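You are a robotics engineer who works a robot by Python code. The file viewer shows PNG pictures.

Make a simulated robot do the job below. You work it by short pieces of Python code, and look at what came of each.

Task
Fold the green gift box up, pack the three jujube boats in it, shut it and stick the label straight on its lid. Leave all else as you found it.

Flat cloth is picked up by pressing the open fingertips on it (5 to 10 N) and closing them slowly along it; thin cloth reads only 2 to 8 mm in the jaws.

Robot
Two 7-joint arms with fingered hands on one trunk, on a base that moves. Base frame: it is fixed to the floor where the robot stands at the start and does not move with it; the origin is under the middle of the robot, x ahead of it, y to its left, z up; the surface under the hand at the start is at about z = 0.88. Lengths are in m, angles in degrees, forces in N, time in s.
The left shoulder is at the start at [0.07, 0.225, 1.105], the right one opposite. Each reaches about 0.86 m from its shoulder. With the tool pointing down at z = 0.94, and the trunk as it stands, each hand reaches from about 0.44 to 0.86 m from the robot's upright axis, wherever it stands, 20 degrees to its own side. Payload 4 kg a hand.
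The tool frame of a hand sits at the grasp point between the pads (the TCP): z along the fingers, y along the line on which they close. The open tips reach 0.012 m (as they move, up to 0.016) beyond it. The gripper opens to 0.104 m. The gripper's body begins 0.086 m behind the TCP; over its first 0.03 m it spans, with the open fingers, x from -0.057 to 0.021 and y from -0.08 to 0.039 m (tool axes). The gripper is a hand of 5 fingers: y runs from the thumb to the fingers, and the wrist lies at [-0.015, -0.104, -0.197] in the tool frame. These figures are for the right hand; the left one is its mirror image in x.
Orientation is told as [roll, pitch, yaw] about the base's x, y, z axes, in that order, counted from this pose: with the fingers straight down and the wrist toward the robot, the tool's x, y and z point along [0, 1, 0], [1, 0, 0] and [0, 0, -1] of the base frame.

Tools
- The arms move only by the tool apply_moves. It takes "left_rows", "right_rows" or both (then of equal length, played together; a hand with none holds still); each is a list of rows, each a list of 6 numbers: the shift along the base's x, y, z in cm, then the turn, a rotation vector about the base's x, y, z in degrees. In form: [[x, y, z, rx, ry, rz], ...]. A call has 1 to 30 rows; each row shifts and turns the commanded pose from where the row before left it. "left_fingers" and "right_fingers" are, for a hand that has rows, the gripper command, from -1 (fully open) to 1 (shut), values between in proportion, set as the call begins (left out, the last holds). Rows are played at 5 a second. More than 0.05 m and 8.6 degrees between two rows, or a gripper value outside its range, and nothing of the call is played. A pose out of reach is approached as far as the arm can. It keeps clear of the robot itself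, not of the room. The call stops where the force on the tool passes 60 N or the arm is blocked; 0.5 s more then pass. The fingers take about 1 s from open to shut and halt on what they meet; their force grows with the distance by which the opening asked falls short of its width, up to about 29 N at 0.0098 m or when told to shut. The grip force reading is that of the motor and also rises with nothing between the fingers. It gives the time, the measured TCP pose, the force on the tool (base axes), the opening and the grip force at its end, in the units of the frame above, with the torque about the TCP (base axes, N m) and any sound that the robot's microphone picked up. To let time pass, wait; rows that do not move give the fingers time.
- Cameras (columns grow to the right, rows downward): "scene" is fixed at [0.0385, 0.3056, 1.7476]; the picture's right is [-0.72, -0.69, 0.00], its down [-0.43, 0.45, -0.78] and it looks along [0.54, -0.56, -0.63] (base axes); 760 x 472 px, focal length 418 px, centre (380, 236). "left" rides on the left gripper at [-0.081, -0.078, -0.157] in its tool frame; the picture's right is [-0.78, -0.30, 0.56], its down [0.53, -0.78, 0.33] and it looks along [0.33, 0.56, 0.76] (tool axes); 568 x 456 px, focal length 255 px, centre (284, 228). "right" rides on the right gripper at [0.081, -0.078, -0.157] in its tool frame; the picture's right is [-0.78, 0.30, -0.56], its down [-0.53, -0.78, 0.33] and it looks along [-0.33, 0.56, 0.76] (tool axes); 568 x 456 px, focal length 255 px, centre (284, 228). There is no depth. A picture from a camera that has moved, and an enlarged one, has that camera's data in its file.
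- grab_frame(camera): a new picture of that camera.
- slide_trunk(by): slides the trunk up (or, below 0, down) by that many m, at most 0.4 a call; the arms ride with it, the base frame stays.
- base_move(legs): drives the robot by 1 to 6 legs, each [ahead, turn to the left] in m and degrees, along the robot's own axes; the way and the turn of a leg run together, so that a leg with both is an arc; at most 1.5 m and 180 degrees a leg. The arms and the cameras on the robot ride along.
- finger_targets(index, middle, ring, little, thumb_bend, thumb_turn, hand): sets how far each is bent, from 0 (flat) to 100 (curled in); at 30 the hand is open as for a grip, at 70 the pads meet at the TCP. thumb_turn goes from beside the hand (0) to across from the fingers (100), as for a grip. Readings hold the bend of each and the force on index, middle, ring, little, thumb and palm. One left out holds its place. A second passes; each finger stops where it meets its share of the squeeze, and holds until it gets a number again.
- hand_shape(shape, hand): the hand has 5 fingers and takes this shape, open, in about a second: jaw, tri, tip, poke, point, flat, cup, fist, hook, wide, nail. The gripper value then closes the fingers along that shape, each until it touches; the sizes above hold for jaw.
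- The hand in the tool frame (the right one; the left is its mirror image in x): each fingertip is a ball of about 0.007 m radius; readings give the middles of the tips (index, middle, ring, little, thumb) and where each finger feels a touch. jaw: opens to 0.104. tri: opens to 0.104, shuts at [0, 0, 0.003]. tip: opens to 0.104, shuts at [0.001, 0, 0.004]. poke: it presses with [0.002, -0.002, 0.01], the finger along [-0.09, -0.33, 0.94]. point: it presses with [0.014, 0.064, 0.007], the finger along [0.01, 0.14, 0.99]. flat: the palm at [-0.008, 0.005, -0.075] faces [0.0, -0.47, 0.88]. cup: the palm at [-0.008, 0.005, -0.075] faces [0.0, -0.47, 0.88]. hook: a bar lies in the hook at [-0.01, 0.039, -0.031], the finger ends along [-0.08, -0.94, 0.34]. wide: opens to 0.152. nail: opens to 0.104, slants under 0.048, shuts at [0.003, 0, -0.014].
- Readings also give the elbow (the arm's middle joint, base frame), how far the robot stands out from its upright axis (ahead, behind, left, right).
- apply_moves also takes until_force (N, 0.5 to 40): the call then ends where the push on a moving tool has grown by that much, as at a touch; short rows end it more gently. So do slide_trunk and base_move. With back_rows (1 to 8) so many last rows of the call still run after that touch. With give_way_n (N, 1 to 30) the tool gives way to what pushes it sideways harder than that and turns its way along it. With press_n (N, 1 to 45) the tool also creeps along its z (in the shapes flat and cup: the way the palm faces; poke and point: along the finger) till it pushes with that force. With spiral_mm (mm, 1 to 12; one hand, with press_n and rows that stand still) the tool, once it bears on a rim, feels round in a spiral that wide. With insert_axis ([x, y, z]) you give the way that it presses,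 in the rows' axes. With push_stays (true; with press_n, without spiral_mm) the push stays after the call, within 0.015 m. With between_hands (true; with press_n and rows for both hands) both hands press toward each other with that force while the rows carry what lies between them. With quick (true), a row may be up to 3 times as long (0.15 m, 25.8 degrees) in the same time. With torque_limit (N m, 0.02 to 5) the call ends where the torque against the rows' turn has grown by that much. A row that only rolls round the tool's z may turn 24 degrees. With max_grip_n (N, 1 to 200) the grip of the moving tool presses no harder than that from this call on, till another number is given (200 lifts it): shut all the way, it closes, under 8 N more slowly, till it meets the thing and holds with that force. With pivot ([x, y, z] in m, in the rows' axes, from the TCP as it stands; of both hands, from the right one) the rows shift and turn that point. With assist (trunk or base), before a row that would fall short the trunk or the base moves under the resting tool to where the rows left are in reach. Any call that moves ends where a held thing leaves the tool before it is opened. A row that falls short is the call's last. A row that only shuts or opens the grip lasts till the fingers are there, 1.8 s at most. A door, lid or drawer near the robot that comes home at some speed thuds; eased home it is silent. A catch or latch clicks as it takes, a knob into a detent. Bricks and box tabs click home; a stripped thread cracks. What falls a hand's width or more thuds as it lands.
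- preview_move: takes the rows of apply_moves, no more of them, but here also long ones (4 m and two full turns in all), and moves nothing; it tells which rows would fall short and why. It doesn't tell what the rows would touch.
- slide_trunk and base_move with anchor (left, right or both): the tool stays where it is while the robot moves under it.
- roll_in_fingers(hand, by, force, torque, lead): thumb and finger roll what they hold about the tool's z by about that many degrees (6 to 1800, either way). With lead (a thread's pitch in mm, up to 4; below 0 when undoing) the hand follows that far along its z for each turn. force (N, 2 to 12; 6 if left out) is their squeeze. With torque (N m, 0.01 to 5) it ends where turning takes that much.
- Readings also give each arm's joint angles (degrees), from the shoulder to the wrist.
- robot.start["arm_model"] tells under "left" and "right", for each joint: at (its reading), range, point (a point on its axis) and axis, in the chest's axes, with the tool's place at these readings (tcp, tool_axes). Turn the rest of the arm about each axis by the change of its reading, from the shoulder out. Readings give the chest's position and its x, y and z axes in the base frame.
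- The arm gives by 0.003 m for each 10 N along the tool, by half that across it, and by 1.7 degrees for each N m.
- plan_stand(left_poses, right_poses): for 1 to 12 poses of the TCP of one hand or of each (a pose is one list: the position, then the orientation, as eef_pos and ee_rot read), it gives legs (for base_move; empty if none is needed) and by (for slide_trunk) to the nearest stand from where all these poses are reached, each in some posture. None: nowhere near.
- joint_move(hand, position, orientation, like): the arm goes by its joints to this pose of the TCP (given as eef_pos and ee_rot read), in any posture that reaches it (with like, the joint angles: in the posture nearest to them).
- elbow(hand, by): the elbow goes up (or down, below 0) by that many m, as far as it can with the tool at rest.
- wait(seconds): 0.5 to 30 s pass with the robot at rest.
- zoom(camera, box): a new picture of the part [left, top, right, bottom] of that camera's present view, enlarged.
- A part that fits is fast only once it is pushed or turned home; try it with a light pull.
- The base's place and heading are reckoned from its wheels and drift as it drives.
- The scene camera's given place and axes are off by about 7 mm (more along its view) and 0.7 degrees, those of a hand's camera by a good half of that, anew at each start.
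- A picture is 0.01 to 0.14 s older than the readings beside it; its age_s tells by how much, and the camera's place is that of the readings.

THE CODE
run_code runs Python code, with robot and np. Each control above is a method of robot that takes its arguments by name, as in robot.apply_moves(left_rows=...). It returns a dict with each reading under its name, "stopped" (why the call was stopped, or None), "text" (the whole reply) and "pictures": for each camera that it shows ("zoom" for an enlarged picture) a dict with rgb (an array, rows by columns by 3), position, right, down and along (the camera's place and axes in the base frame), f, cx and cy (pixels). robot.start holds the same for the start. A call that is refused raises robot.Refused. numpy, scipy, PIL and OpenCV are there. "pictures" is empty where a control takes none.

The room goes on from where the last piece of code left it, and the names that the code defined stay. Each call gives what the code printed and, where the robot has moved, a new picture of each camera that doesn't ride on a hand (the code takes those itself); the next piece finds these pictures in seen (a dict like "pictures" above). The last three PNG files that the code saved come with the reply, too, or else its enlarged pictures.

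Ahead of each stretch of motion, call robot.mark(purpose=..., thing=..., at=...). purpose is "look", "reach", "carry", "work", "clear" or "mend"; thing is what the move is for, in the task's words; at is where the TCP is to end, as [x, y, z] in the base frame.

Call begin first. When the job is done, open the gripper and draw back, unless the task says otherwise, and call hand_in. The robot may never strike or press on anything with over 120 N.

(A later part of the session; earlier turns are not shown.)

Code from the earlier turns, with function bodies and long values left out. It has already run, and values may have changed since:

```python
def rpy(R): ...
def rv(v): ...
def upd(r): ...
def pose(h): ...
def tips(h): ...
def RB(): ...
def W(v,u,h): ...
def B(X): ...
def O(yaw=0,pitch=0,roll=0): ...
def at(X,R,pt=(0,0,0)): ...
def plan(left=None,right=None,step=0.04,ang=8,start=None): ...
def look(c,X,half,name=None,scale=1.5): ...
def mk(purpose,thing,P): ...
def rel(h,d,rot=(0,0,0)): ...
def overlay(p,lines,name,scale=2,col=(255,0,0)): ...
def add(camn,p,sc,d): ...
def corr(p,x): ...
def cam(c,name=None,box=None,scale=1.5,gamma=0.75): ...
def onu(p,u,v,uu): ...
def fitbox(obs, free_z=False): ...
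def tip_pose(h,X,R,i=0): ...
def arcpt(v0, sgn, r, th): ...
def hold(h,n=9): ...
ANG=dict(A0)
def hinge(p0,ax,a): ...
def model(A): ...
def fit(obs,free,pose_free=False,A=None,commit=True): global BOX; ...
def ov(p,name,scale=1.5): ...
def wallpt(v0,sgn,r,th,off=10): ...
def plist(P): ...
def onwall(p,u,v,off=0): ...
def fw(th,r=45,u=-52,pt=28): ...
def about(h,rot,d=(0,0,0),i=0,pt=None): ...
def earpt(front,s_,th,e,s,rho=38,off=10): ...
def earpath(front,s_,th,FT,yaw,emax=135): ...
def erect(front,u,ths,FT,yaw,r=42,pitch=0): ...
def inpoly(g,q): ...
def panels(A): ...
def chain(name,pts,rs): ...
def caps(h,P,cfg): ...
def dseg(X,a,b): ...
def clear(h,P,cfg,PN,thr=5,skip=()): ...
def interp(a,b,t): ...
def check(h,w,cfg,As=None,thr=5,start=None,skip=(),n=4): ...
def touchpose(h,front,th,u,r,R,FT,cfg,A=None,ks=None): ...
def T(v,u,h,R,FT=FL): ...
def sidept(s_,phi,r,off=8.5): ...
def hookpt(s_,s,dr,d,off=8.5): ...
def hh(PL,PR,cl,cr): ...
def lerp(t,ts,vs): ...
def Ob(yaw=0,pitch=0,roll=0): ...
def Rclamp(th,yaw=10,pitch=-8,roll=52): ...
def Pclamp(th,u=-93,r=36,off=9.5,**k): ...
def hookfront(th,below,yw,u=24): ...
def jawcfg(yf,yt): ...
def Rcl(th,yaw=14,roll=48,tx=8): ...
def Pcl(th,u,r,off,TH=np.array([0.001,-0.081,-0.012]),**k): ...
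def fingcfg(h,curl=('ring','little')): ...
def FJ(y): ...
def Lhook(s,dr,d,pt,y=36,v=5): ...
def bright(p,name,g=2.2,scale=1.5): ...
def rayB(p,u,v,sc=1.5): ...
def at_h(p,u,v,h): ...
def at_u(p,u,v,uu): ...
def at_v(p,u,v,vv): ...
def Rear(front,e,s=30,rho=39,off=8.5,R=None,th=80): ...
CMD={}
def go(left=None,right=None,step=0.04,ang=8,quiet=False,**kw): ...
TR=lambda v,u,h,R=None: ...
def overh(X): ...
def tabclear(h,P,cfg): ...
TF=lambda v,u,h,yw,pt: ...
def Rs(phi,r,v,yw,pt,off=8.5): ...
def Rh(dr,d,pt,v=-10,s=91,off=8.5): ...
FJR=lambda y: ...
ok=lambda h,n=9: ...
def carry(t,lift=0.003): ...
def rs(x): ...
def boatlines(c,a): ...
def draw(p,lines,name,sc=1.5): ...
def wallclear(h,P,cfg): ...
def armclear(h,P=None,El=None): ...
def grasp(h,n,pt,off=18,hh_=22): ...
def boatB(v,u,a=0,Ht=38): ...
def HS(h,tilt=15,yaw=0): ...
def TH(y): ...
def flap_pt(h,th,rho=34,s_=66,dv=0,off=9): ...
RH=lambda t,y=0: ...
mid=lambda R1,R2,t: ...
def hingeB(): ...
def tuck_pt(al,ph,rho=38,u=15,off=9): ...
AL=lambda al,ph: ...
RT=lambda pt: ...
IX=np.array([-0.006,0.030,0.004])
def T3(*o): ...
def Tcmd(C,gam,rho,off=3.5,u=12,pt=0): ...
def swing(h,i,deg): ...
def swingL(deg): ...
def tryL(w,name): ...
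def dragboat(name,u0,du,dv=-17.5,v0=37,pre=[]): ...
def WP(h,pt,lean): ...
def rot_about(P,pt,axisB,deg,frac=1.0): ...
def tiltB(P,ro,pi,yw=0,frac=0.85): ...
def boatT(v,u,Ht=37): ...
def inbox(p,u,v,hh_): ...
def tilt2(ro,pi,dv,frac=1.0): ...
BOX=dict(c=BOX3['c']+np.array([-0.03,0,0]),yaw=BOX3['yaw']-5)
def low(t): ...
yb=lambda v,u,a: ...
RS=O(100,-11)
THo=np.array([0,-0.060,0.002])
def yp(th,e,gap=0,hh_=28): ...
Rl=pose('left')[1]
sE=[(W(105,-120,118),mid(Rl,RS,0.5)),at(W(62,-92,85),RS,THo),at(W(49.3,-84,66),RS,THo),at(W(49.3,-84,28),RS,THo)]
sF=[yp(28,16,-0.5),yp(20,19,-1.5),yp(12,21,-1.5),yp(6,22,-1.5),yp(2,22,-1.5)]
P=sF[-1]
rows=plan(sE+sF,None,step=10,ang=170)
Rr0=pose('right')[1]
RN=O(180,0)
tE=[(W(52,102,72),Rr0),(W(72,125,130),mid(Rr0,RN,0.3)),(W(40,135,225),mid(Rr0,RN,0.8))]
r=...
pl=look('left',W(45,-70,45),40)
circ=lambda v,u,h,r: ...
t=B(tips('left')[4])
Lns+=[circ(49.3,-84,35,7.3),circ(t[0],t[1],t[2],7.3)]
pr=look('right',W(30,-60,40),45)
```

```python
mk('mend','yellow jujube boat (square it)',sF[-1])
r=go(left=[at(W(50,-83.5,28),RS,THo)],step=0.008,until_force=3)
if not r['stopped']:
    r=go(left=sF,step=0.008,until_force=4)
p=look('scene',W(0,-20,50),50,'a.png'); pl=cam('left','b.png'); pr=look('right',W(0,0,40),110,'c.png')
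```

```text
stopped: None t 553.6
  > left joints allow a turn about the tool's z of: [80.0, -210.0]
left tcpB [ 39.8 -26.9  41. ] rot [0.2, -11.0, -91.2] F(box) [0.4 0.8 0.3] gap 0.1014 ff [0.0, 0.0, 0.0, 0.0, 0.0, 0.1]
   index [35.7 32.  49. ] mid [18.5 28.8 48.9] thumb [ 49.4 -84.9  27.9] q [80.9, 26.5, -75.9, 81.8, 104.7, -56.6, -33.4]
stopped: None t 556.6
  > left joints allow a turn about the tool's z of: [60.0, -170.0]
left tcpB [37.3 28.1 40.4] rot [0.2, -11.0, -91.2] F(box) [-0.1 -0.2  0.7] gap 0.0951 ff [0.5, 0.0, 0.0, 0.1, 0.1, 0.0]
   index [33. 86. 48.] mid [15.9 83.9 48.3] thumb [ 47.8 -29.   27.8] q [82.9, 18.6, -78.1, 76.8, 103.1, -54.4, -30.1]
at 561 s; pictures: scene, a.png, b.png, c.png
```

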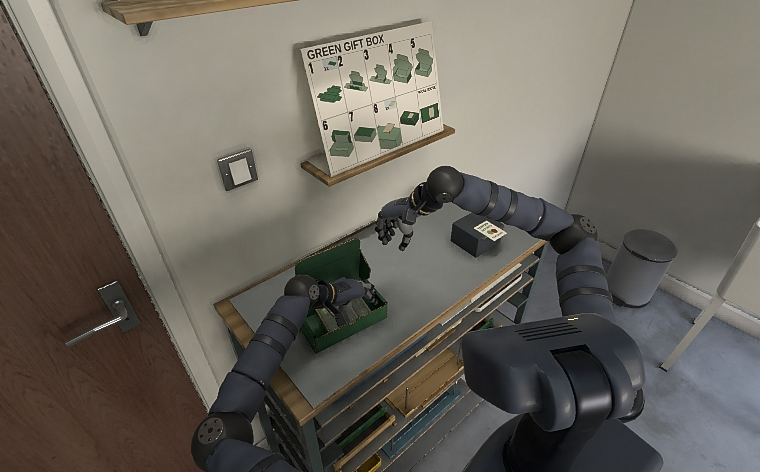

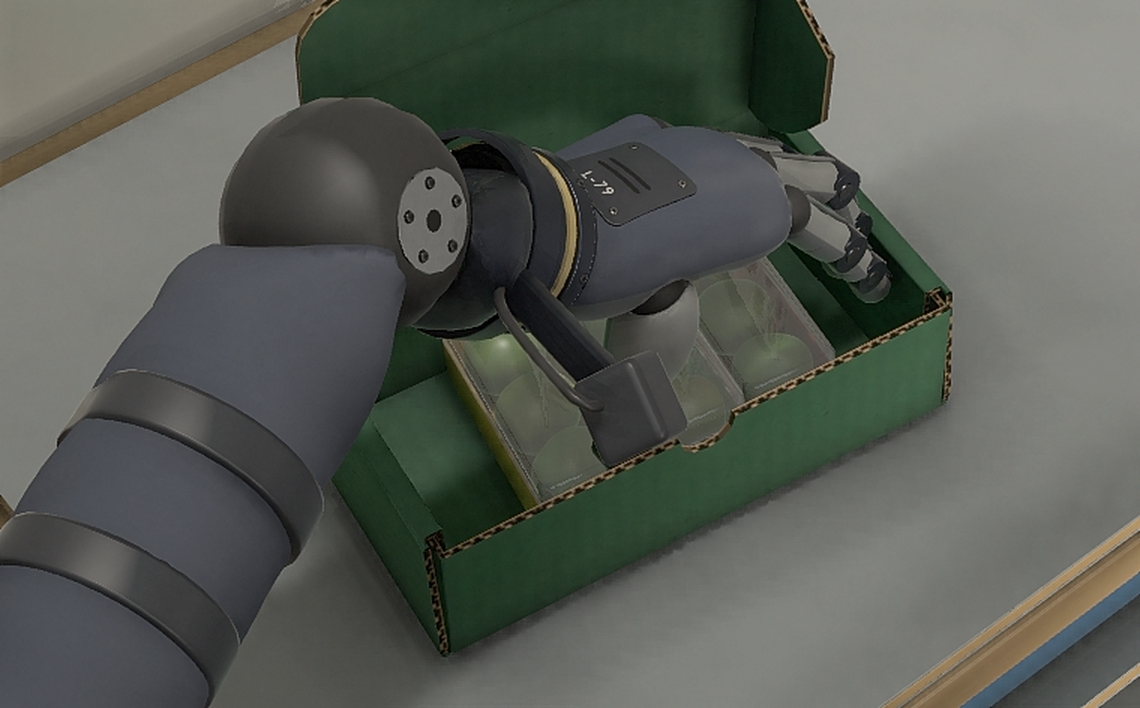

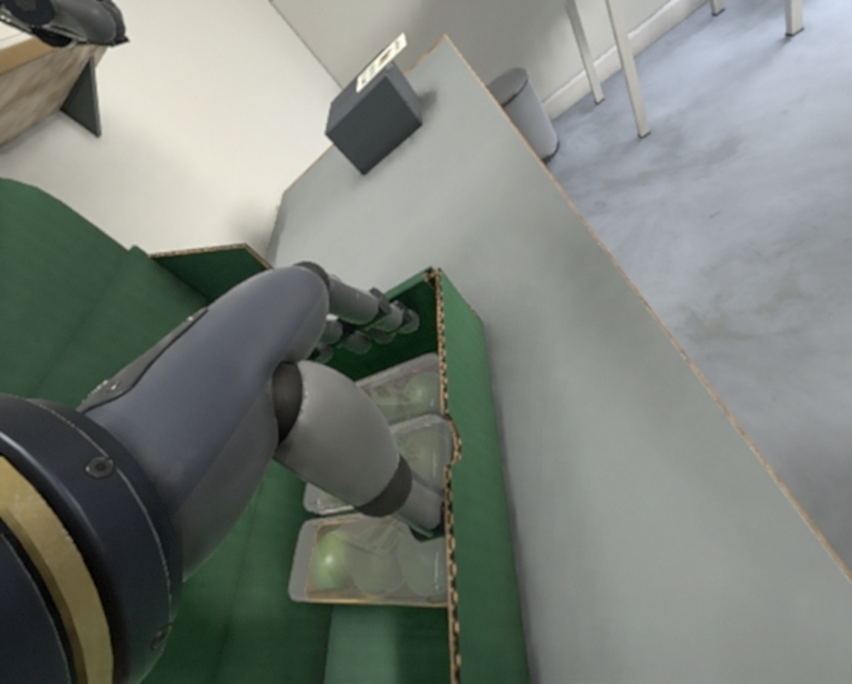

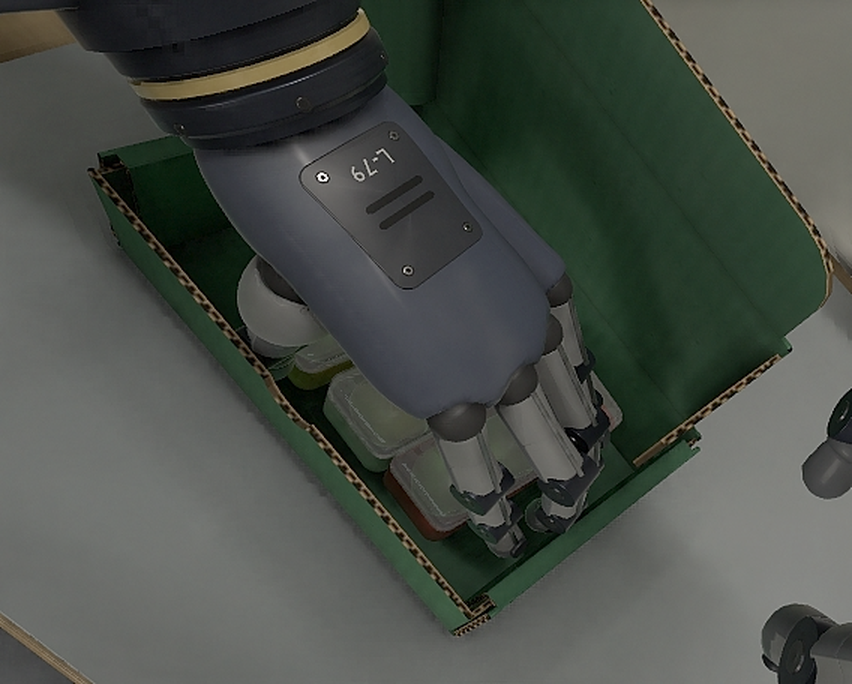

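```python
obs=[(p,1.5,{'FtopL':(950,303),'cFL':(946,402),'FtopR':(440,554),'cFR':(446,654),'nR':(680,441),'nL':(735,411),'dL1':(831,55)}),(pr,1.5,{'FtopR':(92,171),'FtopL':(474,614),'lidtipL':(789,348)})]
a=fit(obs,['l','dL','f'],True)
print('white/red fronts',at_h(pr,335,410,37),at_h(pr,365,450,37),at_h(pr,398,478,37),at_h(pr,430,520,37),'yellow',at_h(pr,300,366,37))
BR=rv(RB()@[0,-15,0])@O(90,-25); UB=14; UT=0
Pb=at(W(-70.5,UB,48),BR,IX); Rl=pose('left')[1]; Rr0=pose('right')[1]
sG=[rel('left',[0.5,-2,44]),(W(66,-50,108),Rl),(W(70,-165,108),mid(Rl,BR,0.2)),(W(-10,-200,100),mid(Rl,BR,0.6)),(W(-100,-160,72),BR),(W(-106,-70,50),BR),(Pb[0]+RB()@[-0.012,0,0.002],BR)]
RN=O(180,0); al=180-ANG['b']-ANG['l']
tG=[(W(0,135,228),mid(Rr0,RN,0.5)),(W(-60,120,225),RN),(W(-85,60,222),RN),at(tuck_pt(al,ANG['t'],40,UT,16),RN,TH(45))]
print(al,[B(x[0]) for x in tG])
check('left',sG[:1],jawcfg(59,60),thr=5); check('left',sG[1:],jawcfg(32,33),start=sG[0],thr=8); check('right',tG,jawcfg(45,46),thr=8)
print(hh(Pb,tG[-1],jawcfg(30,31),jawcfg(45,46)),[wallclear('right',P,jawcfg(45,46)) for P in tG])
rows=plan(sG+[Pb],tG,step=10,ang=170); r=robot.preview_move(**rows); print(r['text'].split('\n')[0][:300])
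```

```text
{'l': 11.1, 'dL': 91.5, 'f': 86.3} c [ 0.612  -0.1487  0.8905] yaw 166.7 res [-0.5  0.7 -1.   0.1  1.2  0.7  2.7 -0.1 -0.8 -0.5  0.1 -0.1 -0.2 -0.6
  0.2 -0.9 -0.1  0.2 -0.2  0.9]
white/red fronts [48.2  5.4 37. ] [49.3 24.5 37. ] [46.7 40.3 37. ] [47.7 61.  37. ] yellow [ 47.6 -15.7  37. ]
80.74725173374365 [array([  0., 135., 228.]), array([-60., 120., 225.]), array([-85.,  60., 222.]), array([-95.6,  -0. , 212.2])]
0 {'index-inL': 2.4, 'thumb-front': 0.4}
0 {}
1 {}
2 {}
3 {}
4 {}
5 {}
0 {}
1 {}
2 {'thumb-tuck': -2.7}
3 {'thumb-tuck': 1.2}
(np.float64(61.7), 'palm', 'index') [(np.float64(242.2), 'ring'), (np.float64(180.2), 'index'), (np.float64(146.9), 'index'), (np.float64(128.0), 'index')]
left hand would fall short: row 5, 6, 7, 8 (row 5: the arm is stretched; short by 0.077 m and 7.0 degrees; no clear posture reaches the last pose from here; it does with the base 0.1 m ahead and 0.0 to the left; it does with the tool turned by [-3.0, -27.0, 12.0] degrees about the base axes; with as
at 563 s; pictures: scene
```

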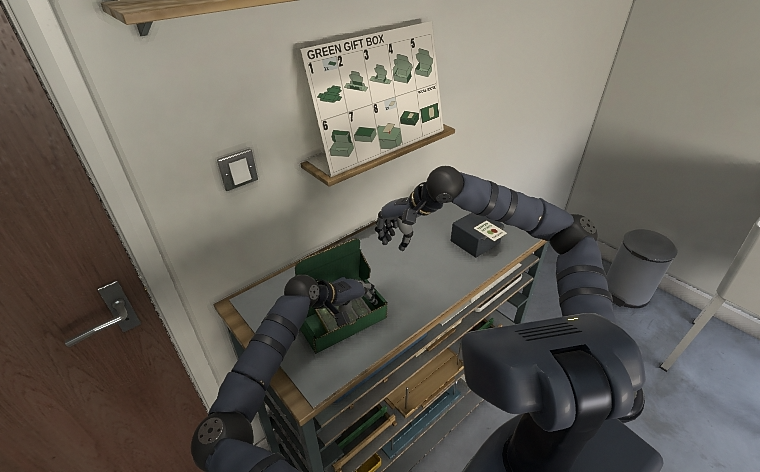

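```python
w=[rel('left',[8,-2,0]),rel('left',[58,-6,0]),rel('left',[55.5,-7,3]),rel('left',[55.5,-7,46])]
mk('mend','green gift box (draw it nearer)',w[1])
CMD['left']=None
r=go(left=w,step=0.012)
p=look('scene',W(50,0,50),55,'a.png'); pl=cam('left','b.png'); pr=look('right',W(50,0,40),130,'c.png')
```

```text
stopped: None t 566.5
  > left joints allow a turn about the tool's z of: [140.0, -170.0]
left tcpB [93.4 22.6 88.1] rot [0.2, -11.0, -91.2] F(box) [-0.4 -0.3  0.8] gap 0.0978 ff [0.0, 0.0, 0.1, 0.1, 0.0, 0.1]
   index [87.6 77.1 95. ] mid [69.8 77.4 96. ] thumb [105.5 -34.4  74.6] q [88.3, 24.9, -78.8, 91.6, 102.1, -54.2, -18.1]
at 570 s; pictures: scene, a.png, b.png, c.png
```

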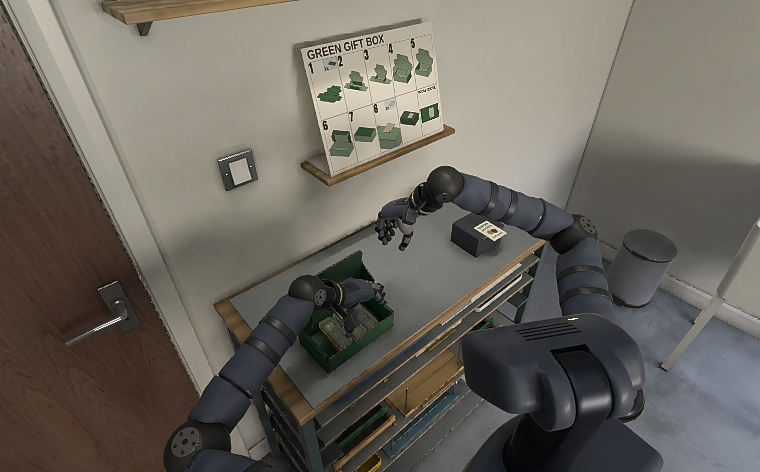

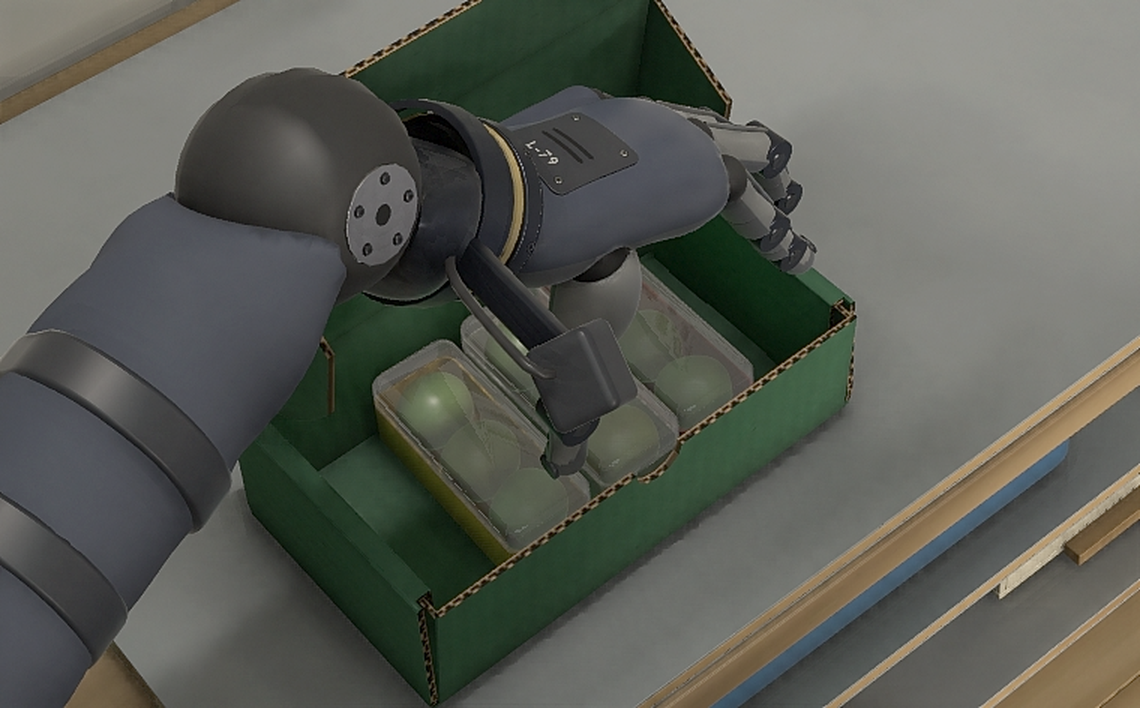

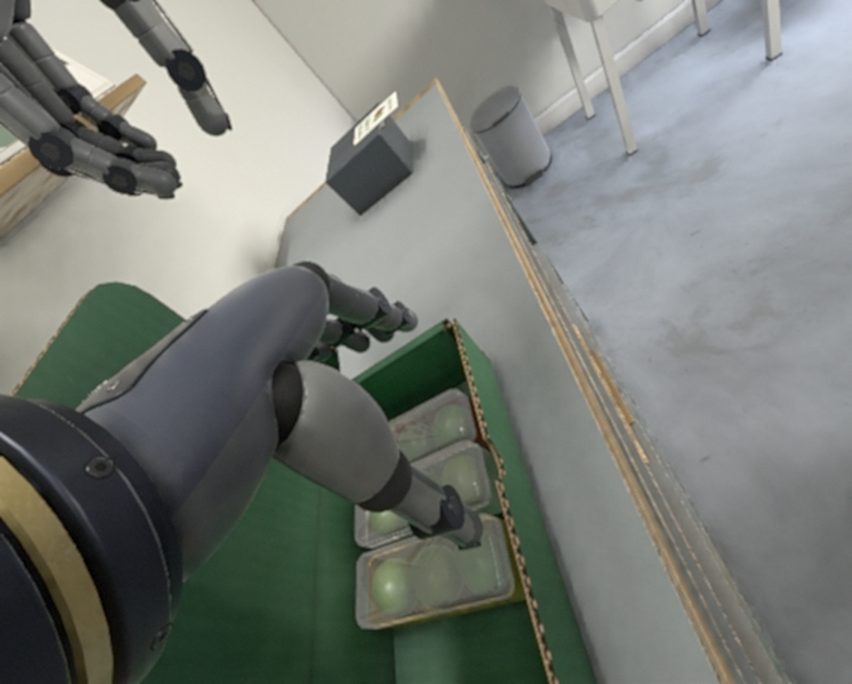

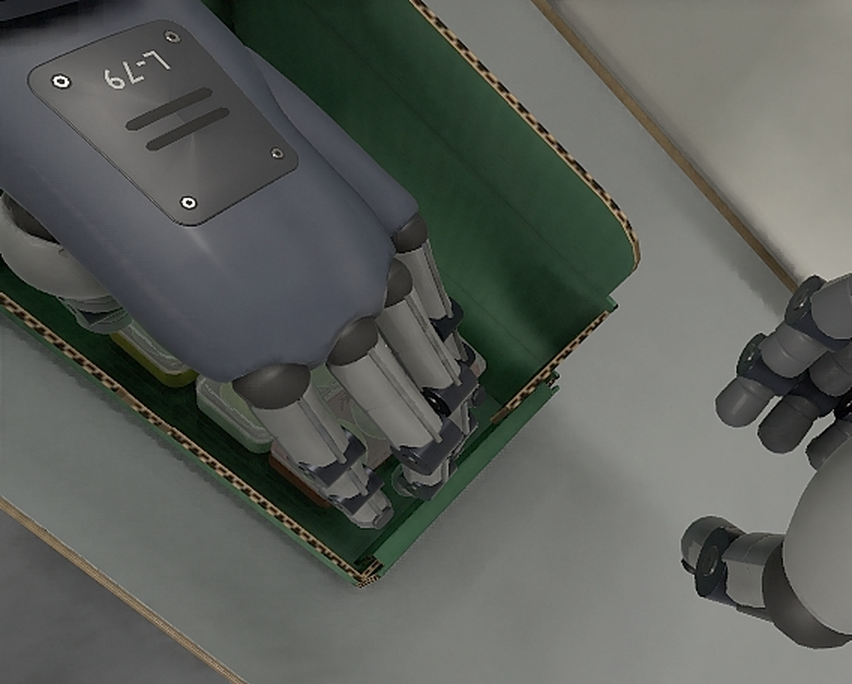

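```python
BOX=dict(c=BOX['c']+np.array([-0.045,0.008,0]),yaw=174)
obs=[(p,1.5,{'FtopL':(854,314),'cFL':(848,401),'FtopR':(432,616),'cFR':(436,704),'nR':(638,476),'nL':(682,437),'dL1':(729,104),'dR1':(331,350),'cBR':(250,508)}),(pr,1.5,{'FtopL':(365,579),'lidtipL':(616,305)})]
a=fit(obs,['l','dL','dR','f'],True)
print('fronts',at_h(pr,215,408,37),at_h(pr,250,435,37),at_h(pr,135,340,37),at_h(pr,180,372,37),'backs',at_h(p,410,355,37),at_h(p,373,388,37),at_h(p,752,375,37))
BR=rv(RB()@[0,-13,0])@O(90,-25); UB=14; UT=0
Pb=at(W(-70.5,UB,48),BR,IX); Rl=pose('left')[1]; Rr0=pose('right')[1]
sG=[(W(62,-45,108),Rl),(W(70,-165,108),mid(Rl,BR,0.2)),(W(-5,-195,100),mid(Rl,BR,0.6)),(W(-92,-155,72),BR),(W(-98,-70,50),BR),(Pb[0]+RB()@[-0.012,0,0.002],BR)]
RN=O(180,0); al=180-ANG['b']-ANG['l']; THo=np.array([0,-0.060,0.002])
tG=[(W(-35,140,232),mid(Rr0,RN,0.6)),(W(-95,120,238),RN),(W(-118,55,236),RN),at(tuck_pt(al,ANG['t'],47,UT,15),RN,THo)]
print(al,B(pose('right')[0]),[B(x[0]) for x in tG])
check('left',sG,jawcfg(32,33),thr=8); check('right',tG,jawcfg(59,60),thr=8)
print(hh(Pb,tG[-1],jawcfg(30,31),jawcfg(59,60)),[wallclear('right',P,jawcfg(59,60)) for P in tG], [np.round(P[0],3) for P in tG])
cl=[(72,45),(60,41),(48,38),(36,36),(24,38),(12,42),(4,45)]
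tH=[at(tuck_pt(a_,6,rho,UT),RN,THo) for a_,rho in cl]
check('right',tH,jawcfg(59,60),As=[AL(a_,6) for a_,_ in cl],start=tG[-1],thr=6,n=2); print([hh(Pb,P,jawcfg(30,31),jawcfg(59,60)) for P in tH])
rows=plan(sG+[Pb],tG+tH+[at(W(60,0,60),O(180,-25),THo)],step=10,ang=170); r=robot.preview_move(**rows); print(r['text'].split('\n')[0][:300])
```

```text
{'l': 12.2, 'dL': 91.4, 'dR': 92.2, 'f': 85.3} c [ 0.5662 -0.1259  0.8905] yaw 176.0 res [ 0.1  0.3 -1.2  0.6  2.  -0.1  2.  -0.5 -1.7 -0.6 -0.4  1.1 -0.7 -2.1
  0.3  0.5  1.9 -1.4 -0.9 -1.1 -0.4  0.3]
fronts [46.1 10.  37. ] [45.9 27.  37. ] [ 45.  -29.1  37. ] [43.8 -9.4 37. ] backs [-51.1 -28.8  37. ] [-47.6 -49.2  37. ] [47.  62.4 37. ]
79.5963242116429 [ 13.  146.5 225.7] [array([-35., 140., 232.]), array([-95., 120., 238.]), array([-118.,   55.,  236.]), array([-103.8,    0. ,  217.4])]
0 {}
1 {}
2 {}
3 {}
4 {}
5 {}
0 {}
1 {}
2 {}
3 {'thumb-tuck': 6.0}
(np.float64(70.4), 'palm', 'thumb') [(np.float64(222.0), 'ring'), (np.float64(164.1), 'ring'), (np.float64(142.5), 'ring'), (np.float64(158.0), 'ring')] [array([ 0.591, -0.268,  1.122]), array([ 0.653, -0.252,  1.128]), array([ 0.68 , -0.189,  1.126]), array([ 0.67 , -0.133,  1.108])]
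0 {'thumb-tuck': 0.1}
1 {'thumb-tuck': 0.2}
2 {'thumb-tuck': 0.2}
3 {'thumb-tuck': 0.1}
4 {'thumb-tuck': -0.1}
5 {'thumb-tuck': -0.2}
6 {'thumb-tuck': -0.1, 'index-lid': 3.2, 'mid-lid': 3.1}
[(np.float64(57.7), 'palm', 'index'), (np.float64(38.4), 'palm', 'index'), (np.float64(16.1), 'palm', 'index'), (np.float64(5.4), 'palm', 'index'), (np.float64(16.5), 'palm', 'index'), (np.float64(28.8), 'index', 'index'), (np.float64(33.3), 'index', 'mid')]
every row is in reach
at 573 s; pictures: scene
```

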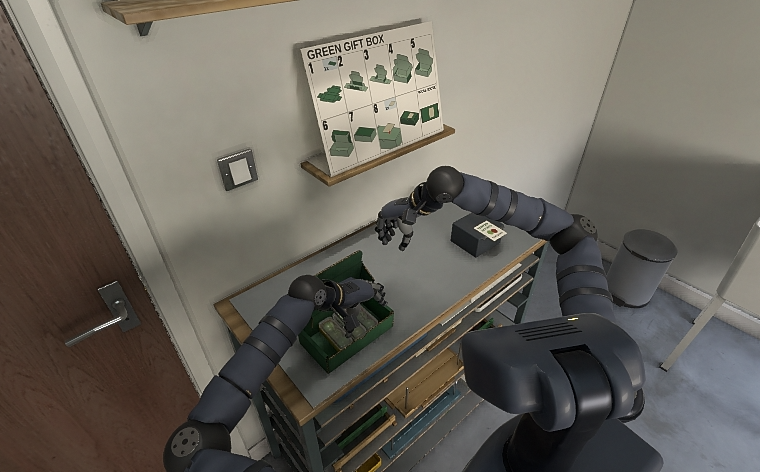

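```python
tG=[(W(-25,95,248),mid(Rr0,RN,0.7)),(W(-75,25,250),RN),(W(-104,0,240),RN),at(tuck_pt(al,ANG['t'],47,UT,14),RN,THo)]
sG=sG[:4]+[(W(-100,-62,48),BR)]
check('right',tG,jawcfg(59,60),thr=8); print([hh(sG[-1],P,jawcfg(30,31),jawcfg(59,60)) for P in tH])
print([hh(a,b,jawcfg(40,41),jawcfg(59,60)) for a,b in zip(sG,tG)])
mk('reach','lid of the gift box',tG[-1])
r=go(left=sG,right=tG,left_fingers=0.15,right_fingers=-1)
p=look('scene',W(0,0,100),75,'a.png'); pl=cam('left','b.png'); pr=cam('right','c.png')
```

```text
0 {}
1 {}
2 {}
3 {'thumb-tuck': 5.0}
[(np.float64(65.4), 'palm', 'index'), (np.float64(52.3), 'palm', 'index'), (np.float64(47.4), 'palm', 'index'), (np.float64(49.4), 'index', 'index'), (np.float64(51.3), 'index', 'index'), (np.float64(59.3), 'index', 'index'), (np.float64(62.9), 'index', 'index')]
[(99,), (99,), (99,), (99,)]
stopped: None t 576.9
  > left joints allow a turn about the tool's z of: [0.0, -160.0]
  > right joints allow a turn about the tool's z of: [60.0, -70.0]
left tcpB [-101.5  -60.    49.5] rot [-14.2, -24.2, -88.2] F(box) [ 0.  -0.2 -0.2] gap 0.0443 ff [0.0, 0.0, 0.1, 0.1, 0.0, 0.1]
   index [-96.8 -31.7  59.7] mid [-114.3  -31.6   55.9] thumb [-98.4 -85.   34.3] q [79.8, 14.6, -66.1, 34.5, 127.9, -77.2, -64.6]
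right tcpB [-99.1   1.6 216.9] rot [0.0, 0.0, -3.9] F(box) [0.6 0.7 0.3] gap 0.0979 ff [0.0, 0.1, 0.0, 0.1, 0.1, 0.1]
   index [-155.3   -4.2  213.1] mid [-158.1   12.2  213.1] thumb [-40.6   2.3 215.3] q [109.3, 12.9, -85.2, 63.8, 76.7, -80.3, 45.9]
at 580 s; pictures: scene, a.png, b.png, c.png
```

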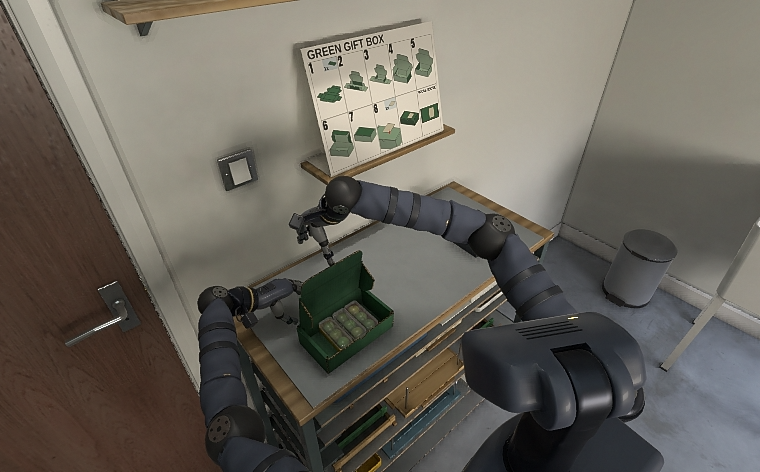

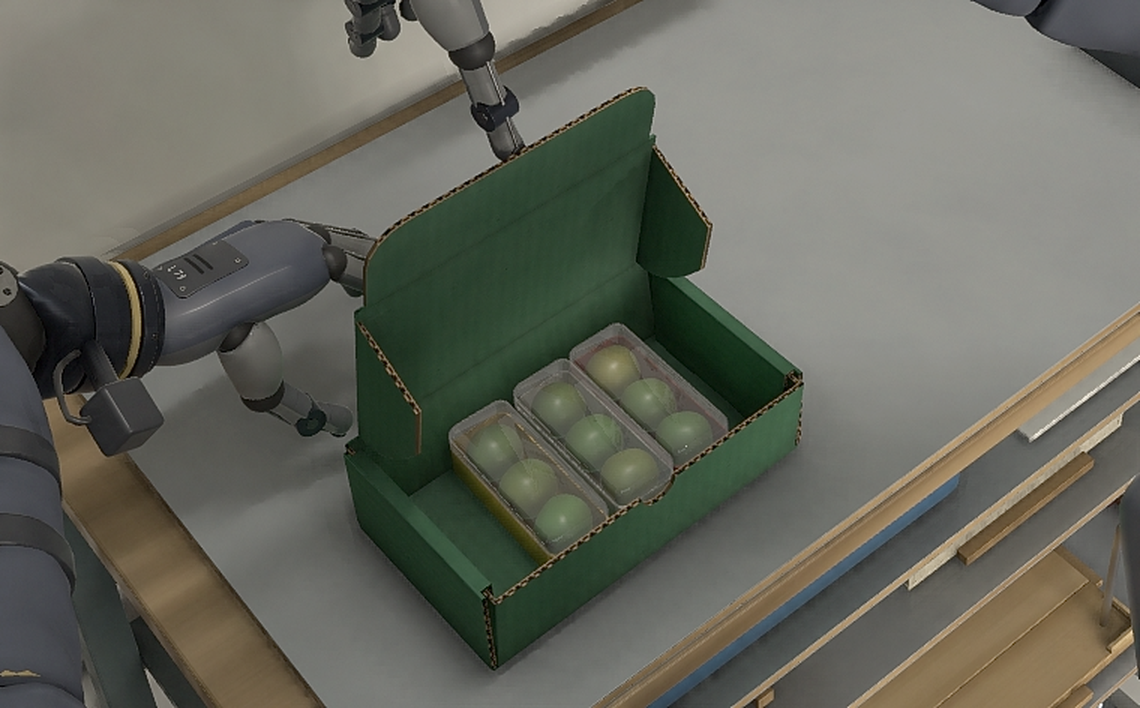

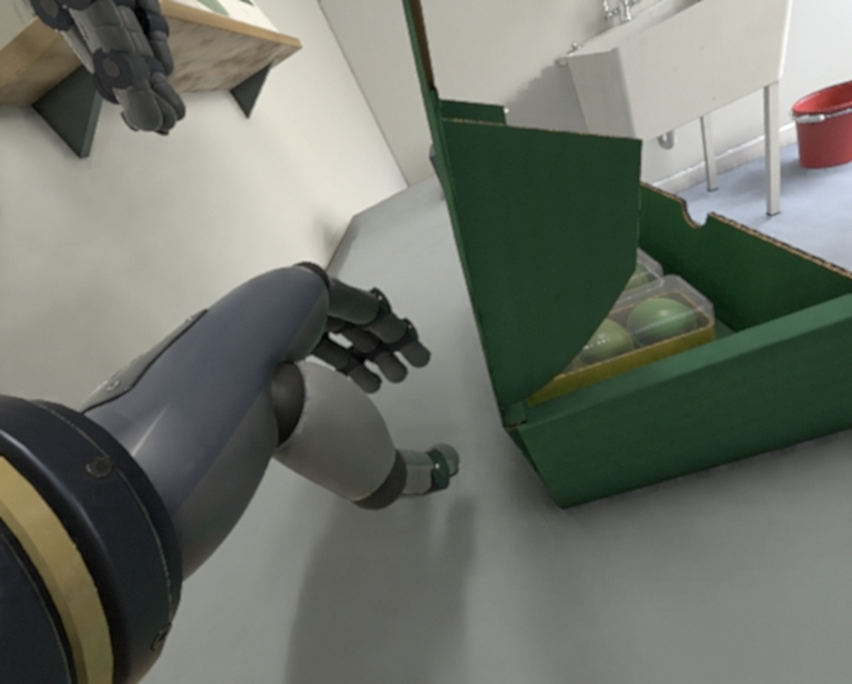

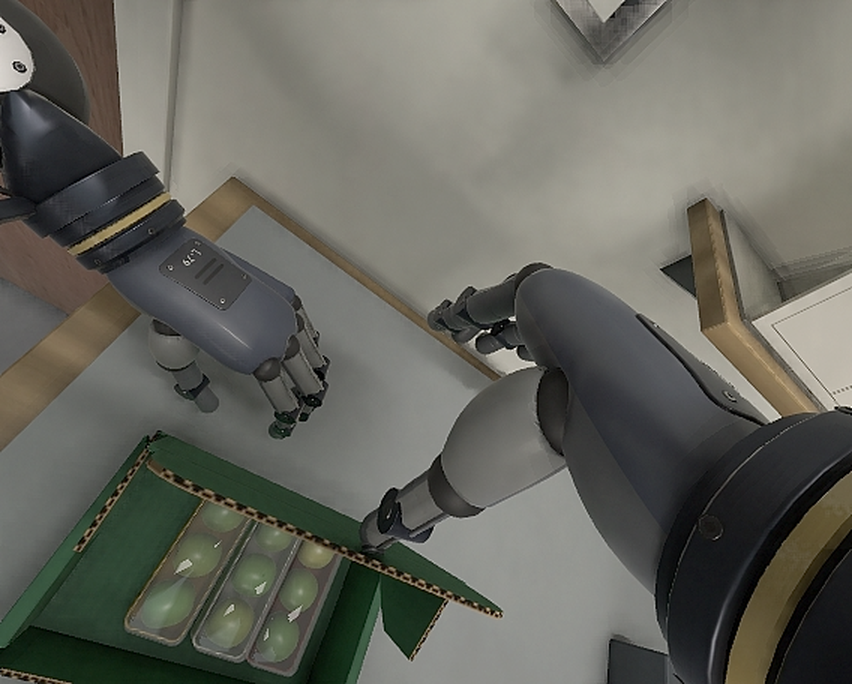

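```python
THo=np.array([0,-0.0585,0.0018])
cl=[(72,45),(60,41),(48,38),(36,36),(24,38),(12,42),(4,45)]
tH=[at(tuck_pt(a_,6,rho,UT),RN,THo) for a_,rho in cl]
Pp=(Pb[0]+RB()@[-0.008,0,0.001],BR); S0=CMD['left']
mk('work','lid of the gift box',tH[-1])
r=go(right=tH,left=[S0]*4+[interp(S0,Pp,0.35),interp(S0,Pp,0.75),Pp],step=0.016)
p=look('scene',W(0,0,50),55,'a.png'); pl=cam('left','b.png'); pr=cam('right','c.png')
```

```text
stopped: None t 584.4
  > left joints allow a turn about the tool's z of: [10.0, -160.0]
  > right joints allow a turn about the tool's z of: [140.0, -210.0]
left tcpB [-85.2 -15.2  39.4] rot [-14.1, -24.2, -88.1] F(box) [-0.4 -0.5 -0.2] gap 0.0443 ff [0.0, 0.0, 0.0, 0.0, 0.0, 0.1]
   index [-80.6  13.1  49.6] mid [-98.1  13.1  45.8] thumb [-82.1 -40.2  24.2] q [78.6, 13.5, -68.7, 41.2, 128.1, -70.4, -60.6]
right tcpB [36.4  2.5 75.7] rot [0.2, 0.2, -4.0] F(box) [0.  0.  2.6] gap 0.1022 ff [0.0, 0.1, 0.1, 0.0, 1.0, 0.0]
   index [-19.9  -3.2  71.8] mid [-22.6  13.2  71.7] thumb [94.9  3.1 74.3] q [101.1, 29.4, -92.0, 110.1, 64.4, -80.5, 77.6]
at 584 s; pictures: scene, a.png, b.png, c.png
```

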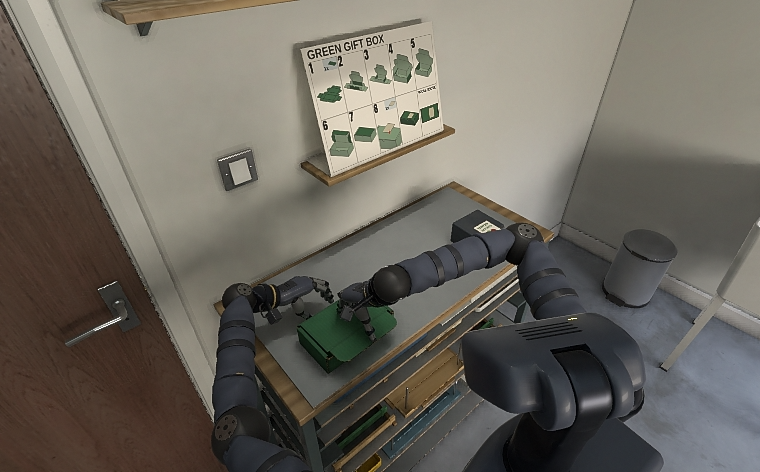

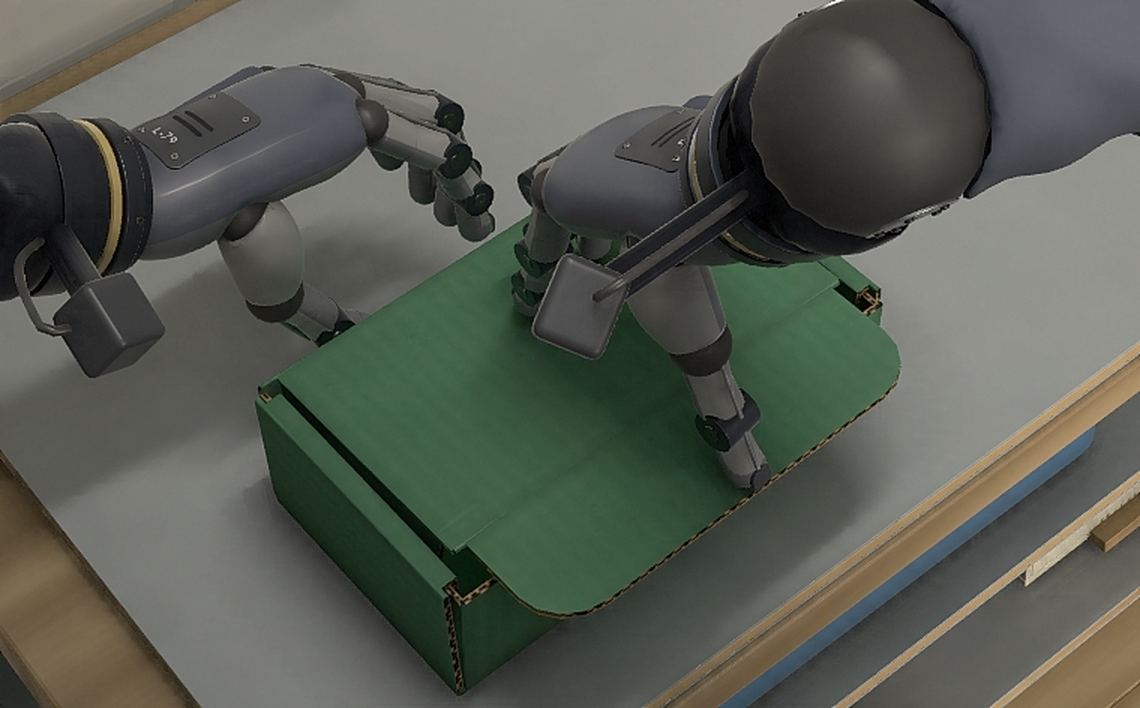

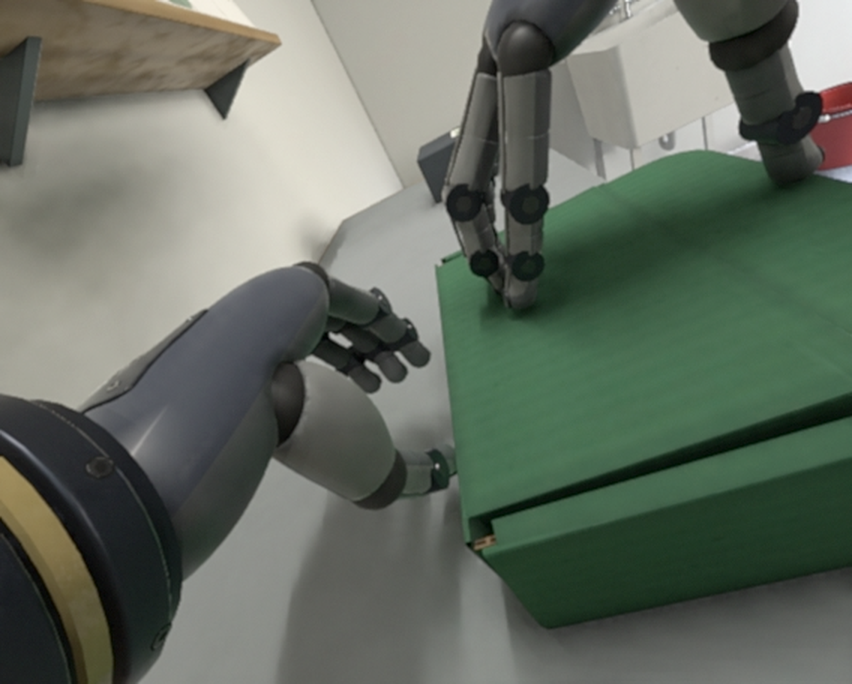

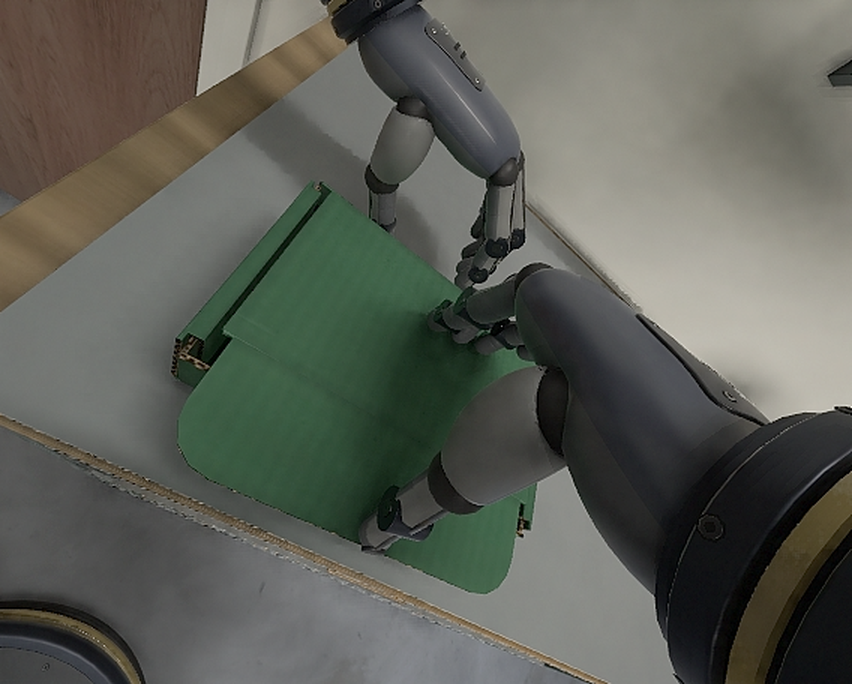

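```python
p=look('scene',W(20,0,40),60,'s.png')
pl=cam('left','l.png'); pr=cam('right','r.png')
print(B(pose('right')[0]),B(pose('left')[0]))
print(tips('right'),tips('left'))
```

```text
[36.4  2.5 75.7] [-85.2 -15.2  39.4]
[[ 0.58624789 -0.12412703  0.96222342]
 [ 0.58779709 -0.14067531  0.96215675]
 [ 0.58731401 -0.15779578  0.96569457]
 [ 0.58352791 -0.17273324  0.98435141]
 [ 0.47130279 -0.12231209  0.96480248]] [[ 0.64567691 -0.14462274  0.94001264]
 [ 0.66313643 -0.14584379  0.93625307]
 [ 0.67943392 -0.14630752  0.93572711]
 [ 0.69669928 -0.14418574  0.94405091]
 [ 0.65087966 -0.09156058  0.91467888]]
at 584 s; pictures: s.png, l.png, r.png
```

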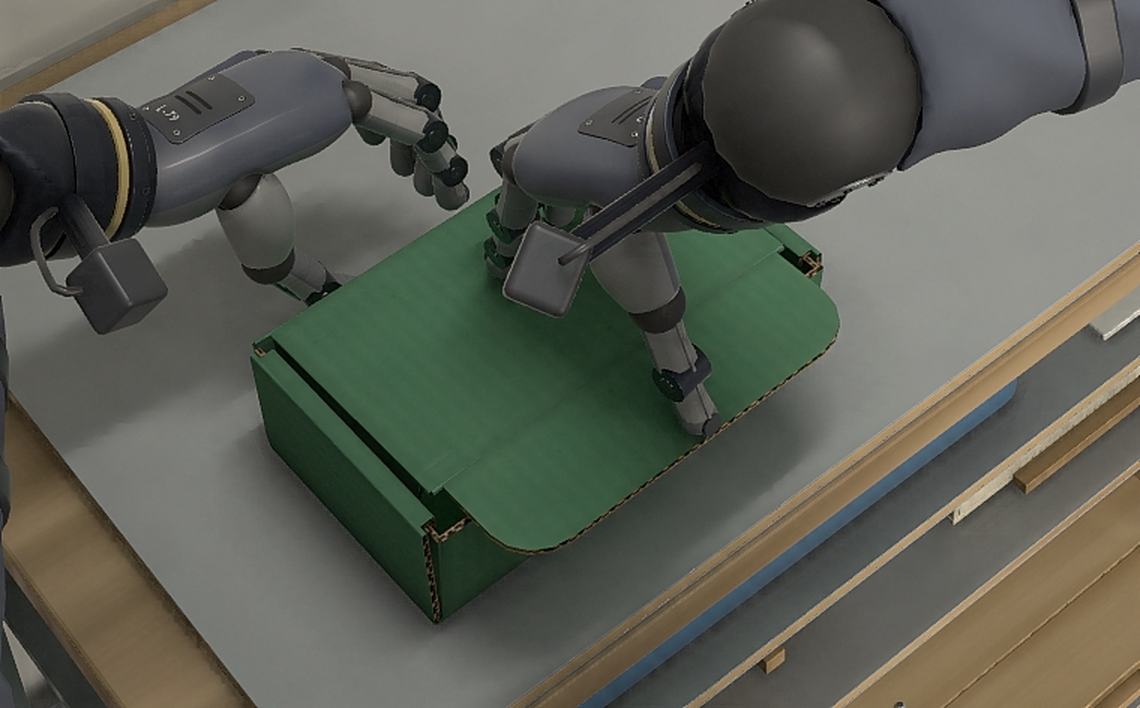

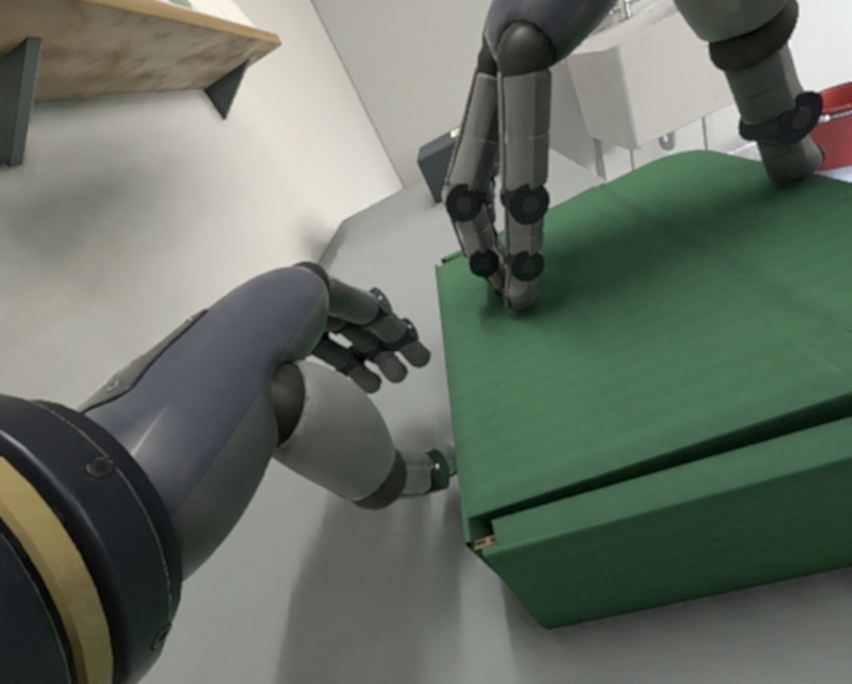

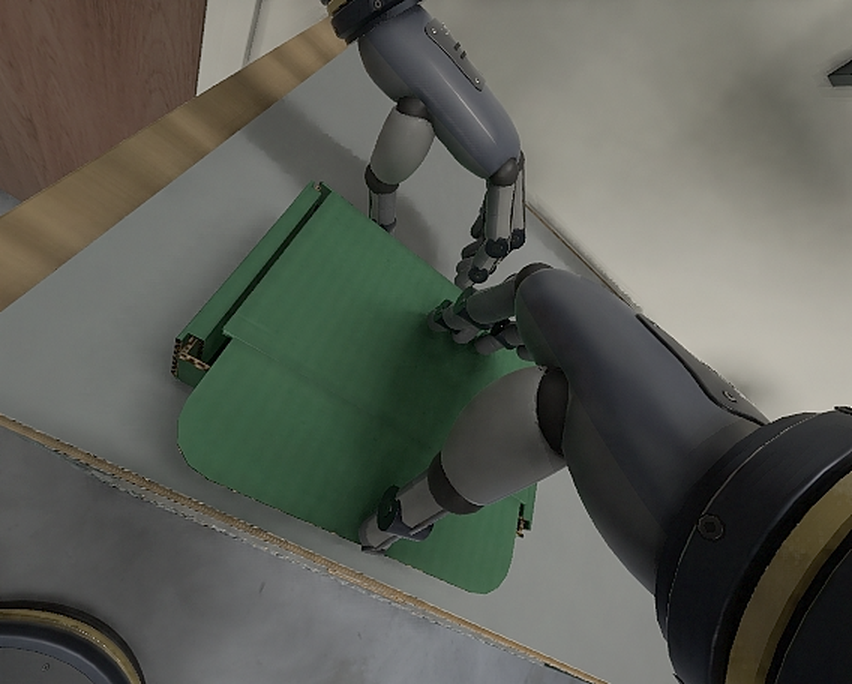

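```python
A=fit([(p,1.5,{'FtopR':(437,531),'cFR':(439,622),'BtopR':(254,348),'cBR':(269,445),'lidtipR':(428,493),'FtopL':(820,265),'lidtipL':(779,251)}),
       (pr,1.5,{'lidtipR':(222,331),'BtopR':(314,183),'FtopR':(180,352)})],['f','b','l'],pose_free=True,commit=False)
ANG['l']=180-ANG['b']-4;ANG['t']=1
ov(p,'s.png');ov(pr,'r.png');ov(pl,'l.png')
```

```text
{'f': 86.2, 'b': 87.7, 'l': 90.3} c [ 0.5664 -0.1249  0.8905] yaw 176.1 res [-0.   3.4  1.1 -0.4 -0.9  0.3  0.9 -2.1  0.2  1.8 -1.2 -0.   0.8 -1.5
 -1.  -0.4  2.2 -0.4 -0.2 -0.3]
at 584 s; pictures: s.png, r.png, l.png
```

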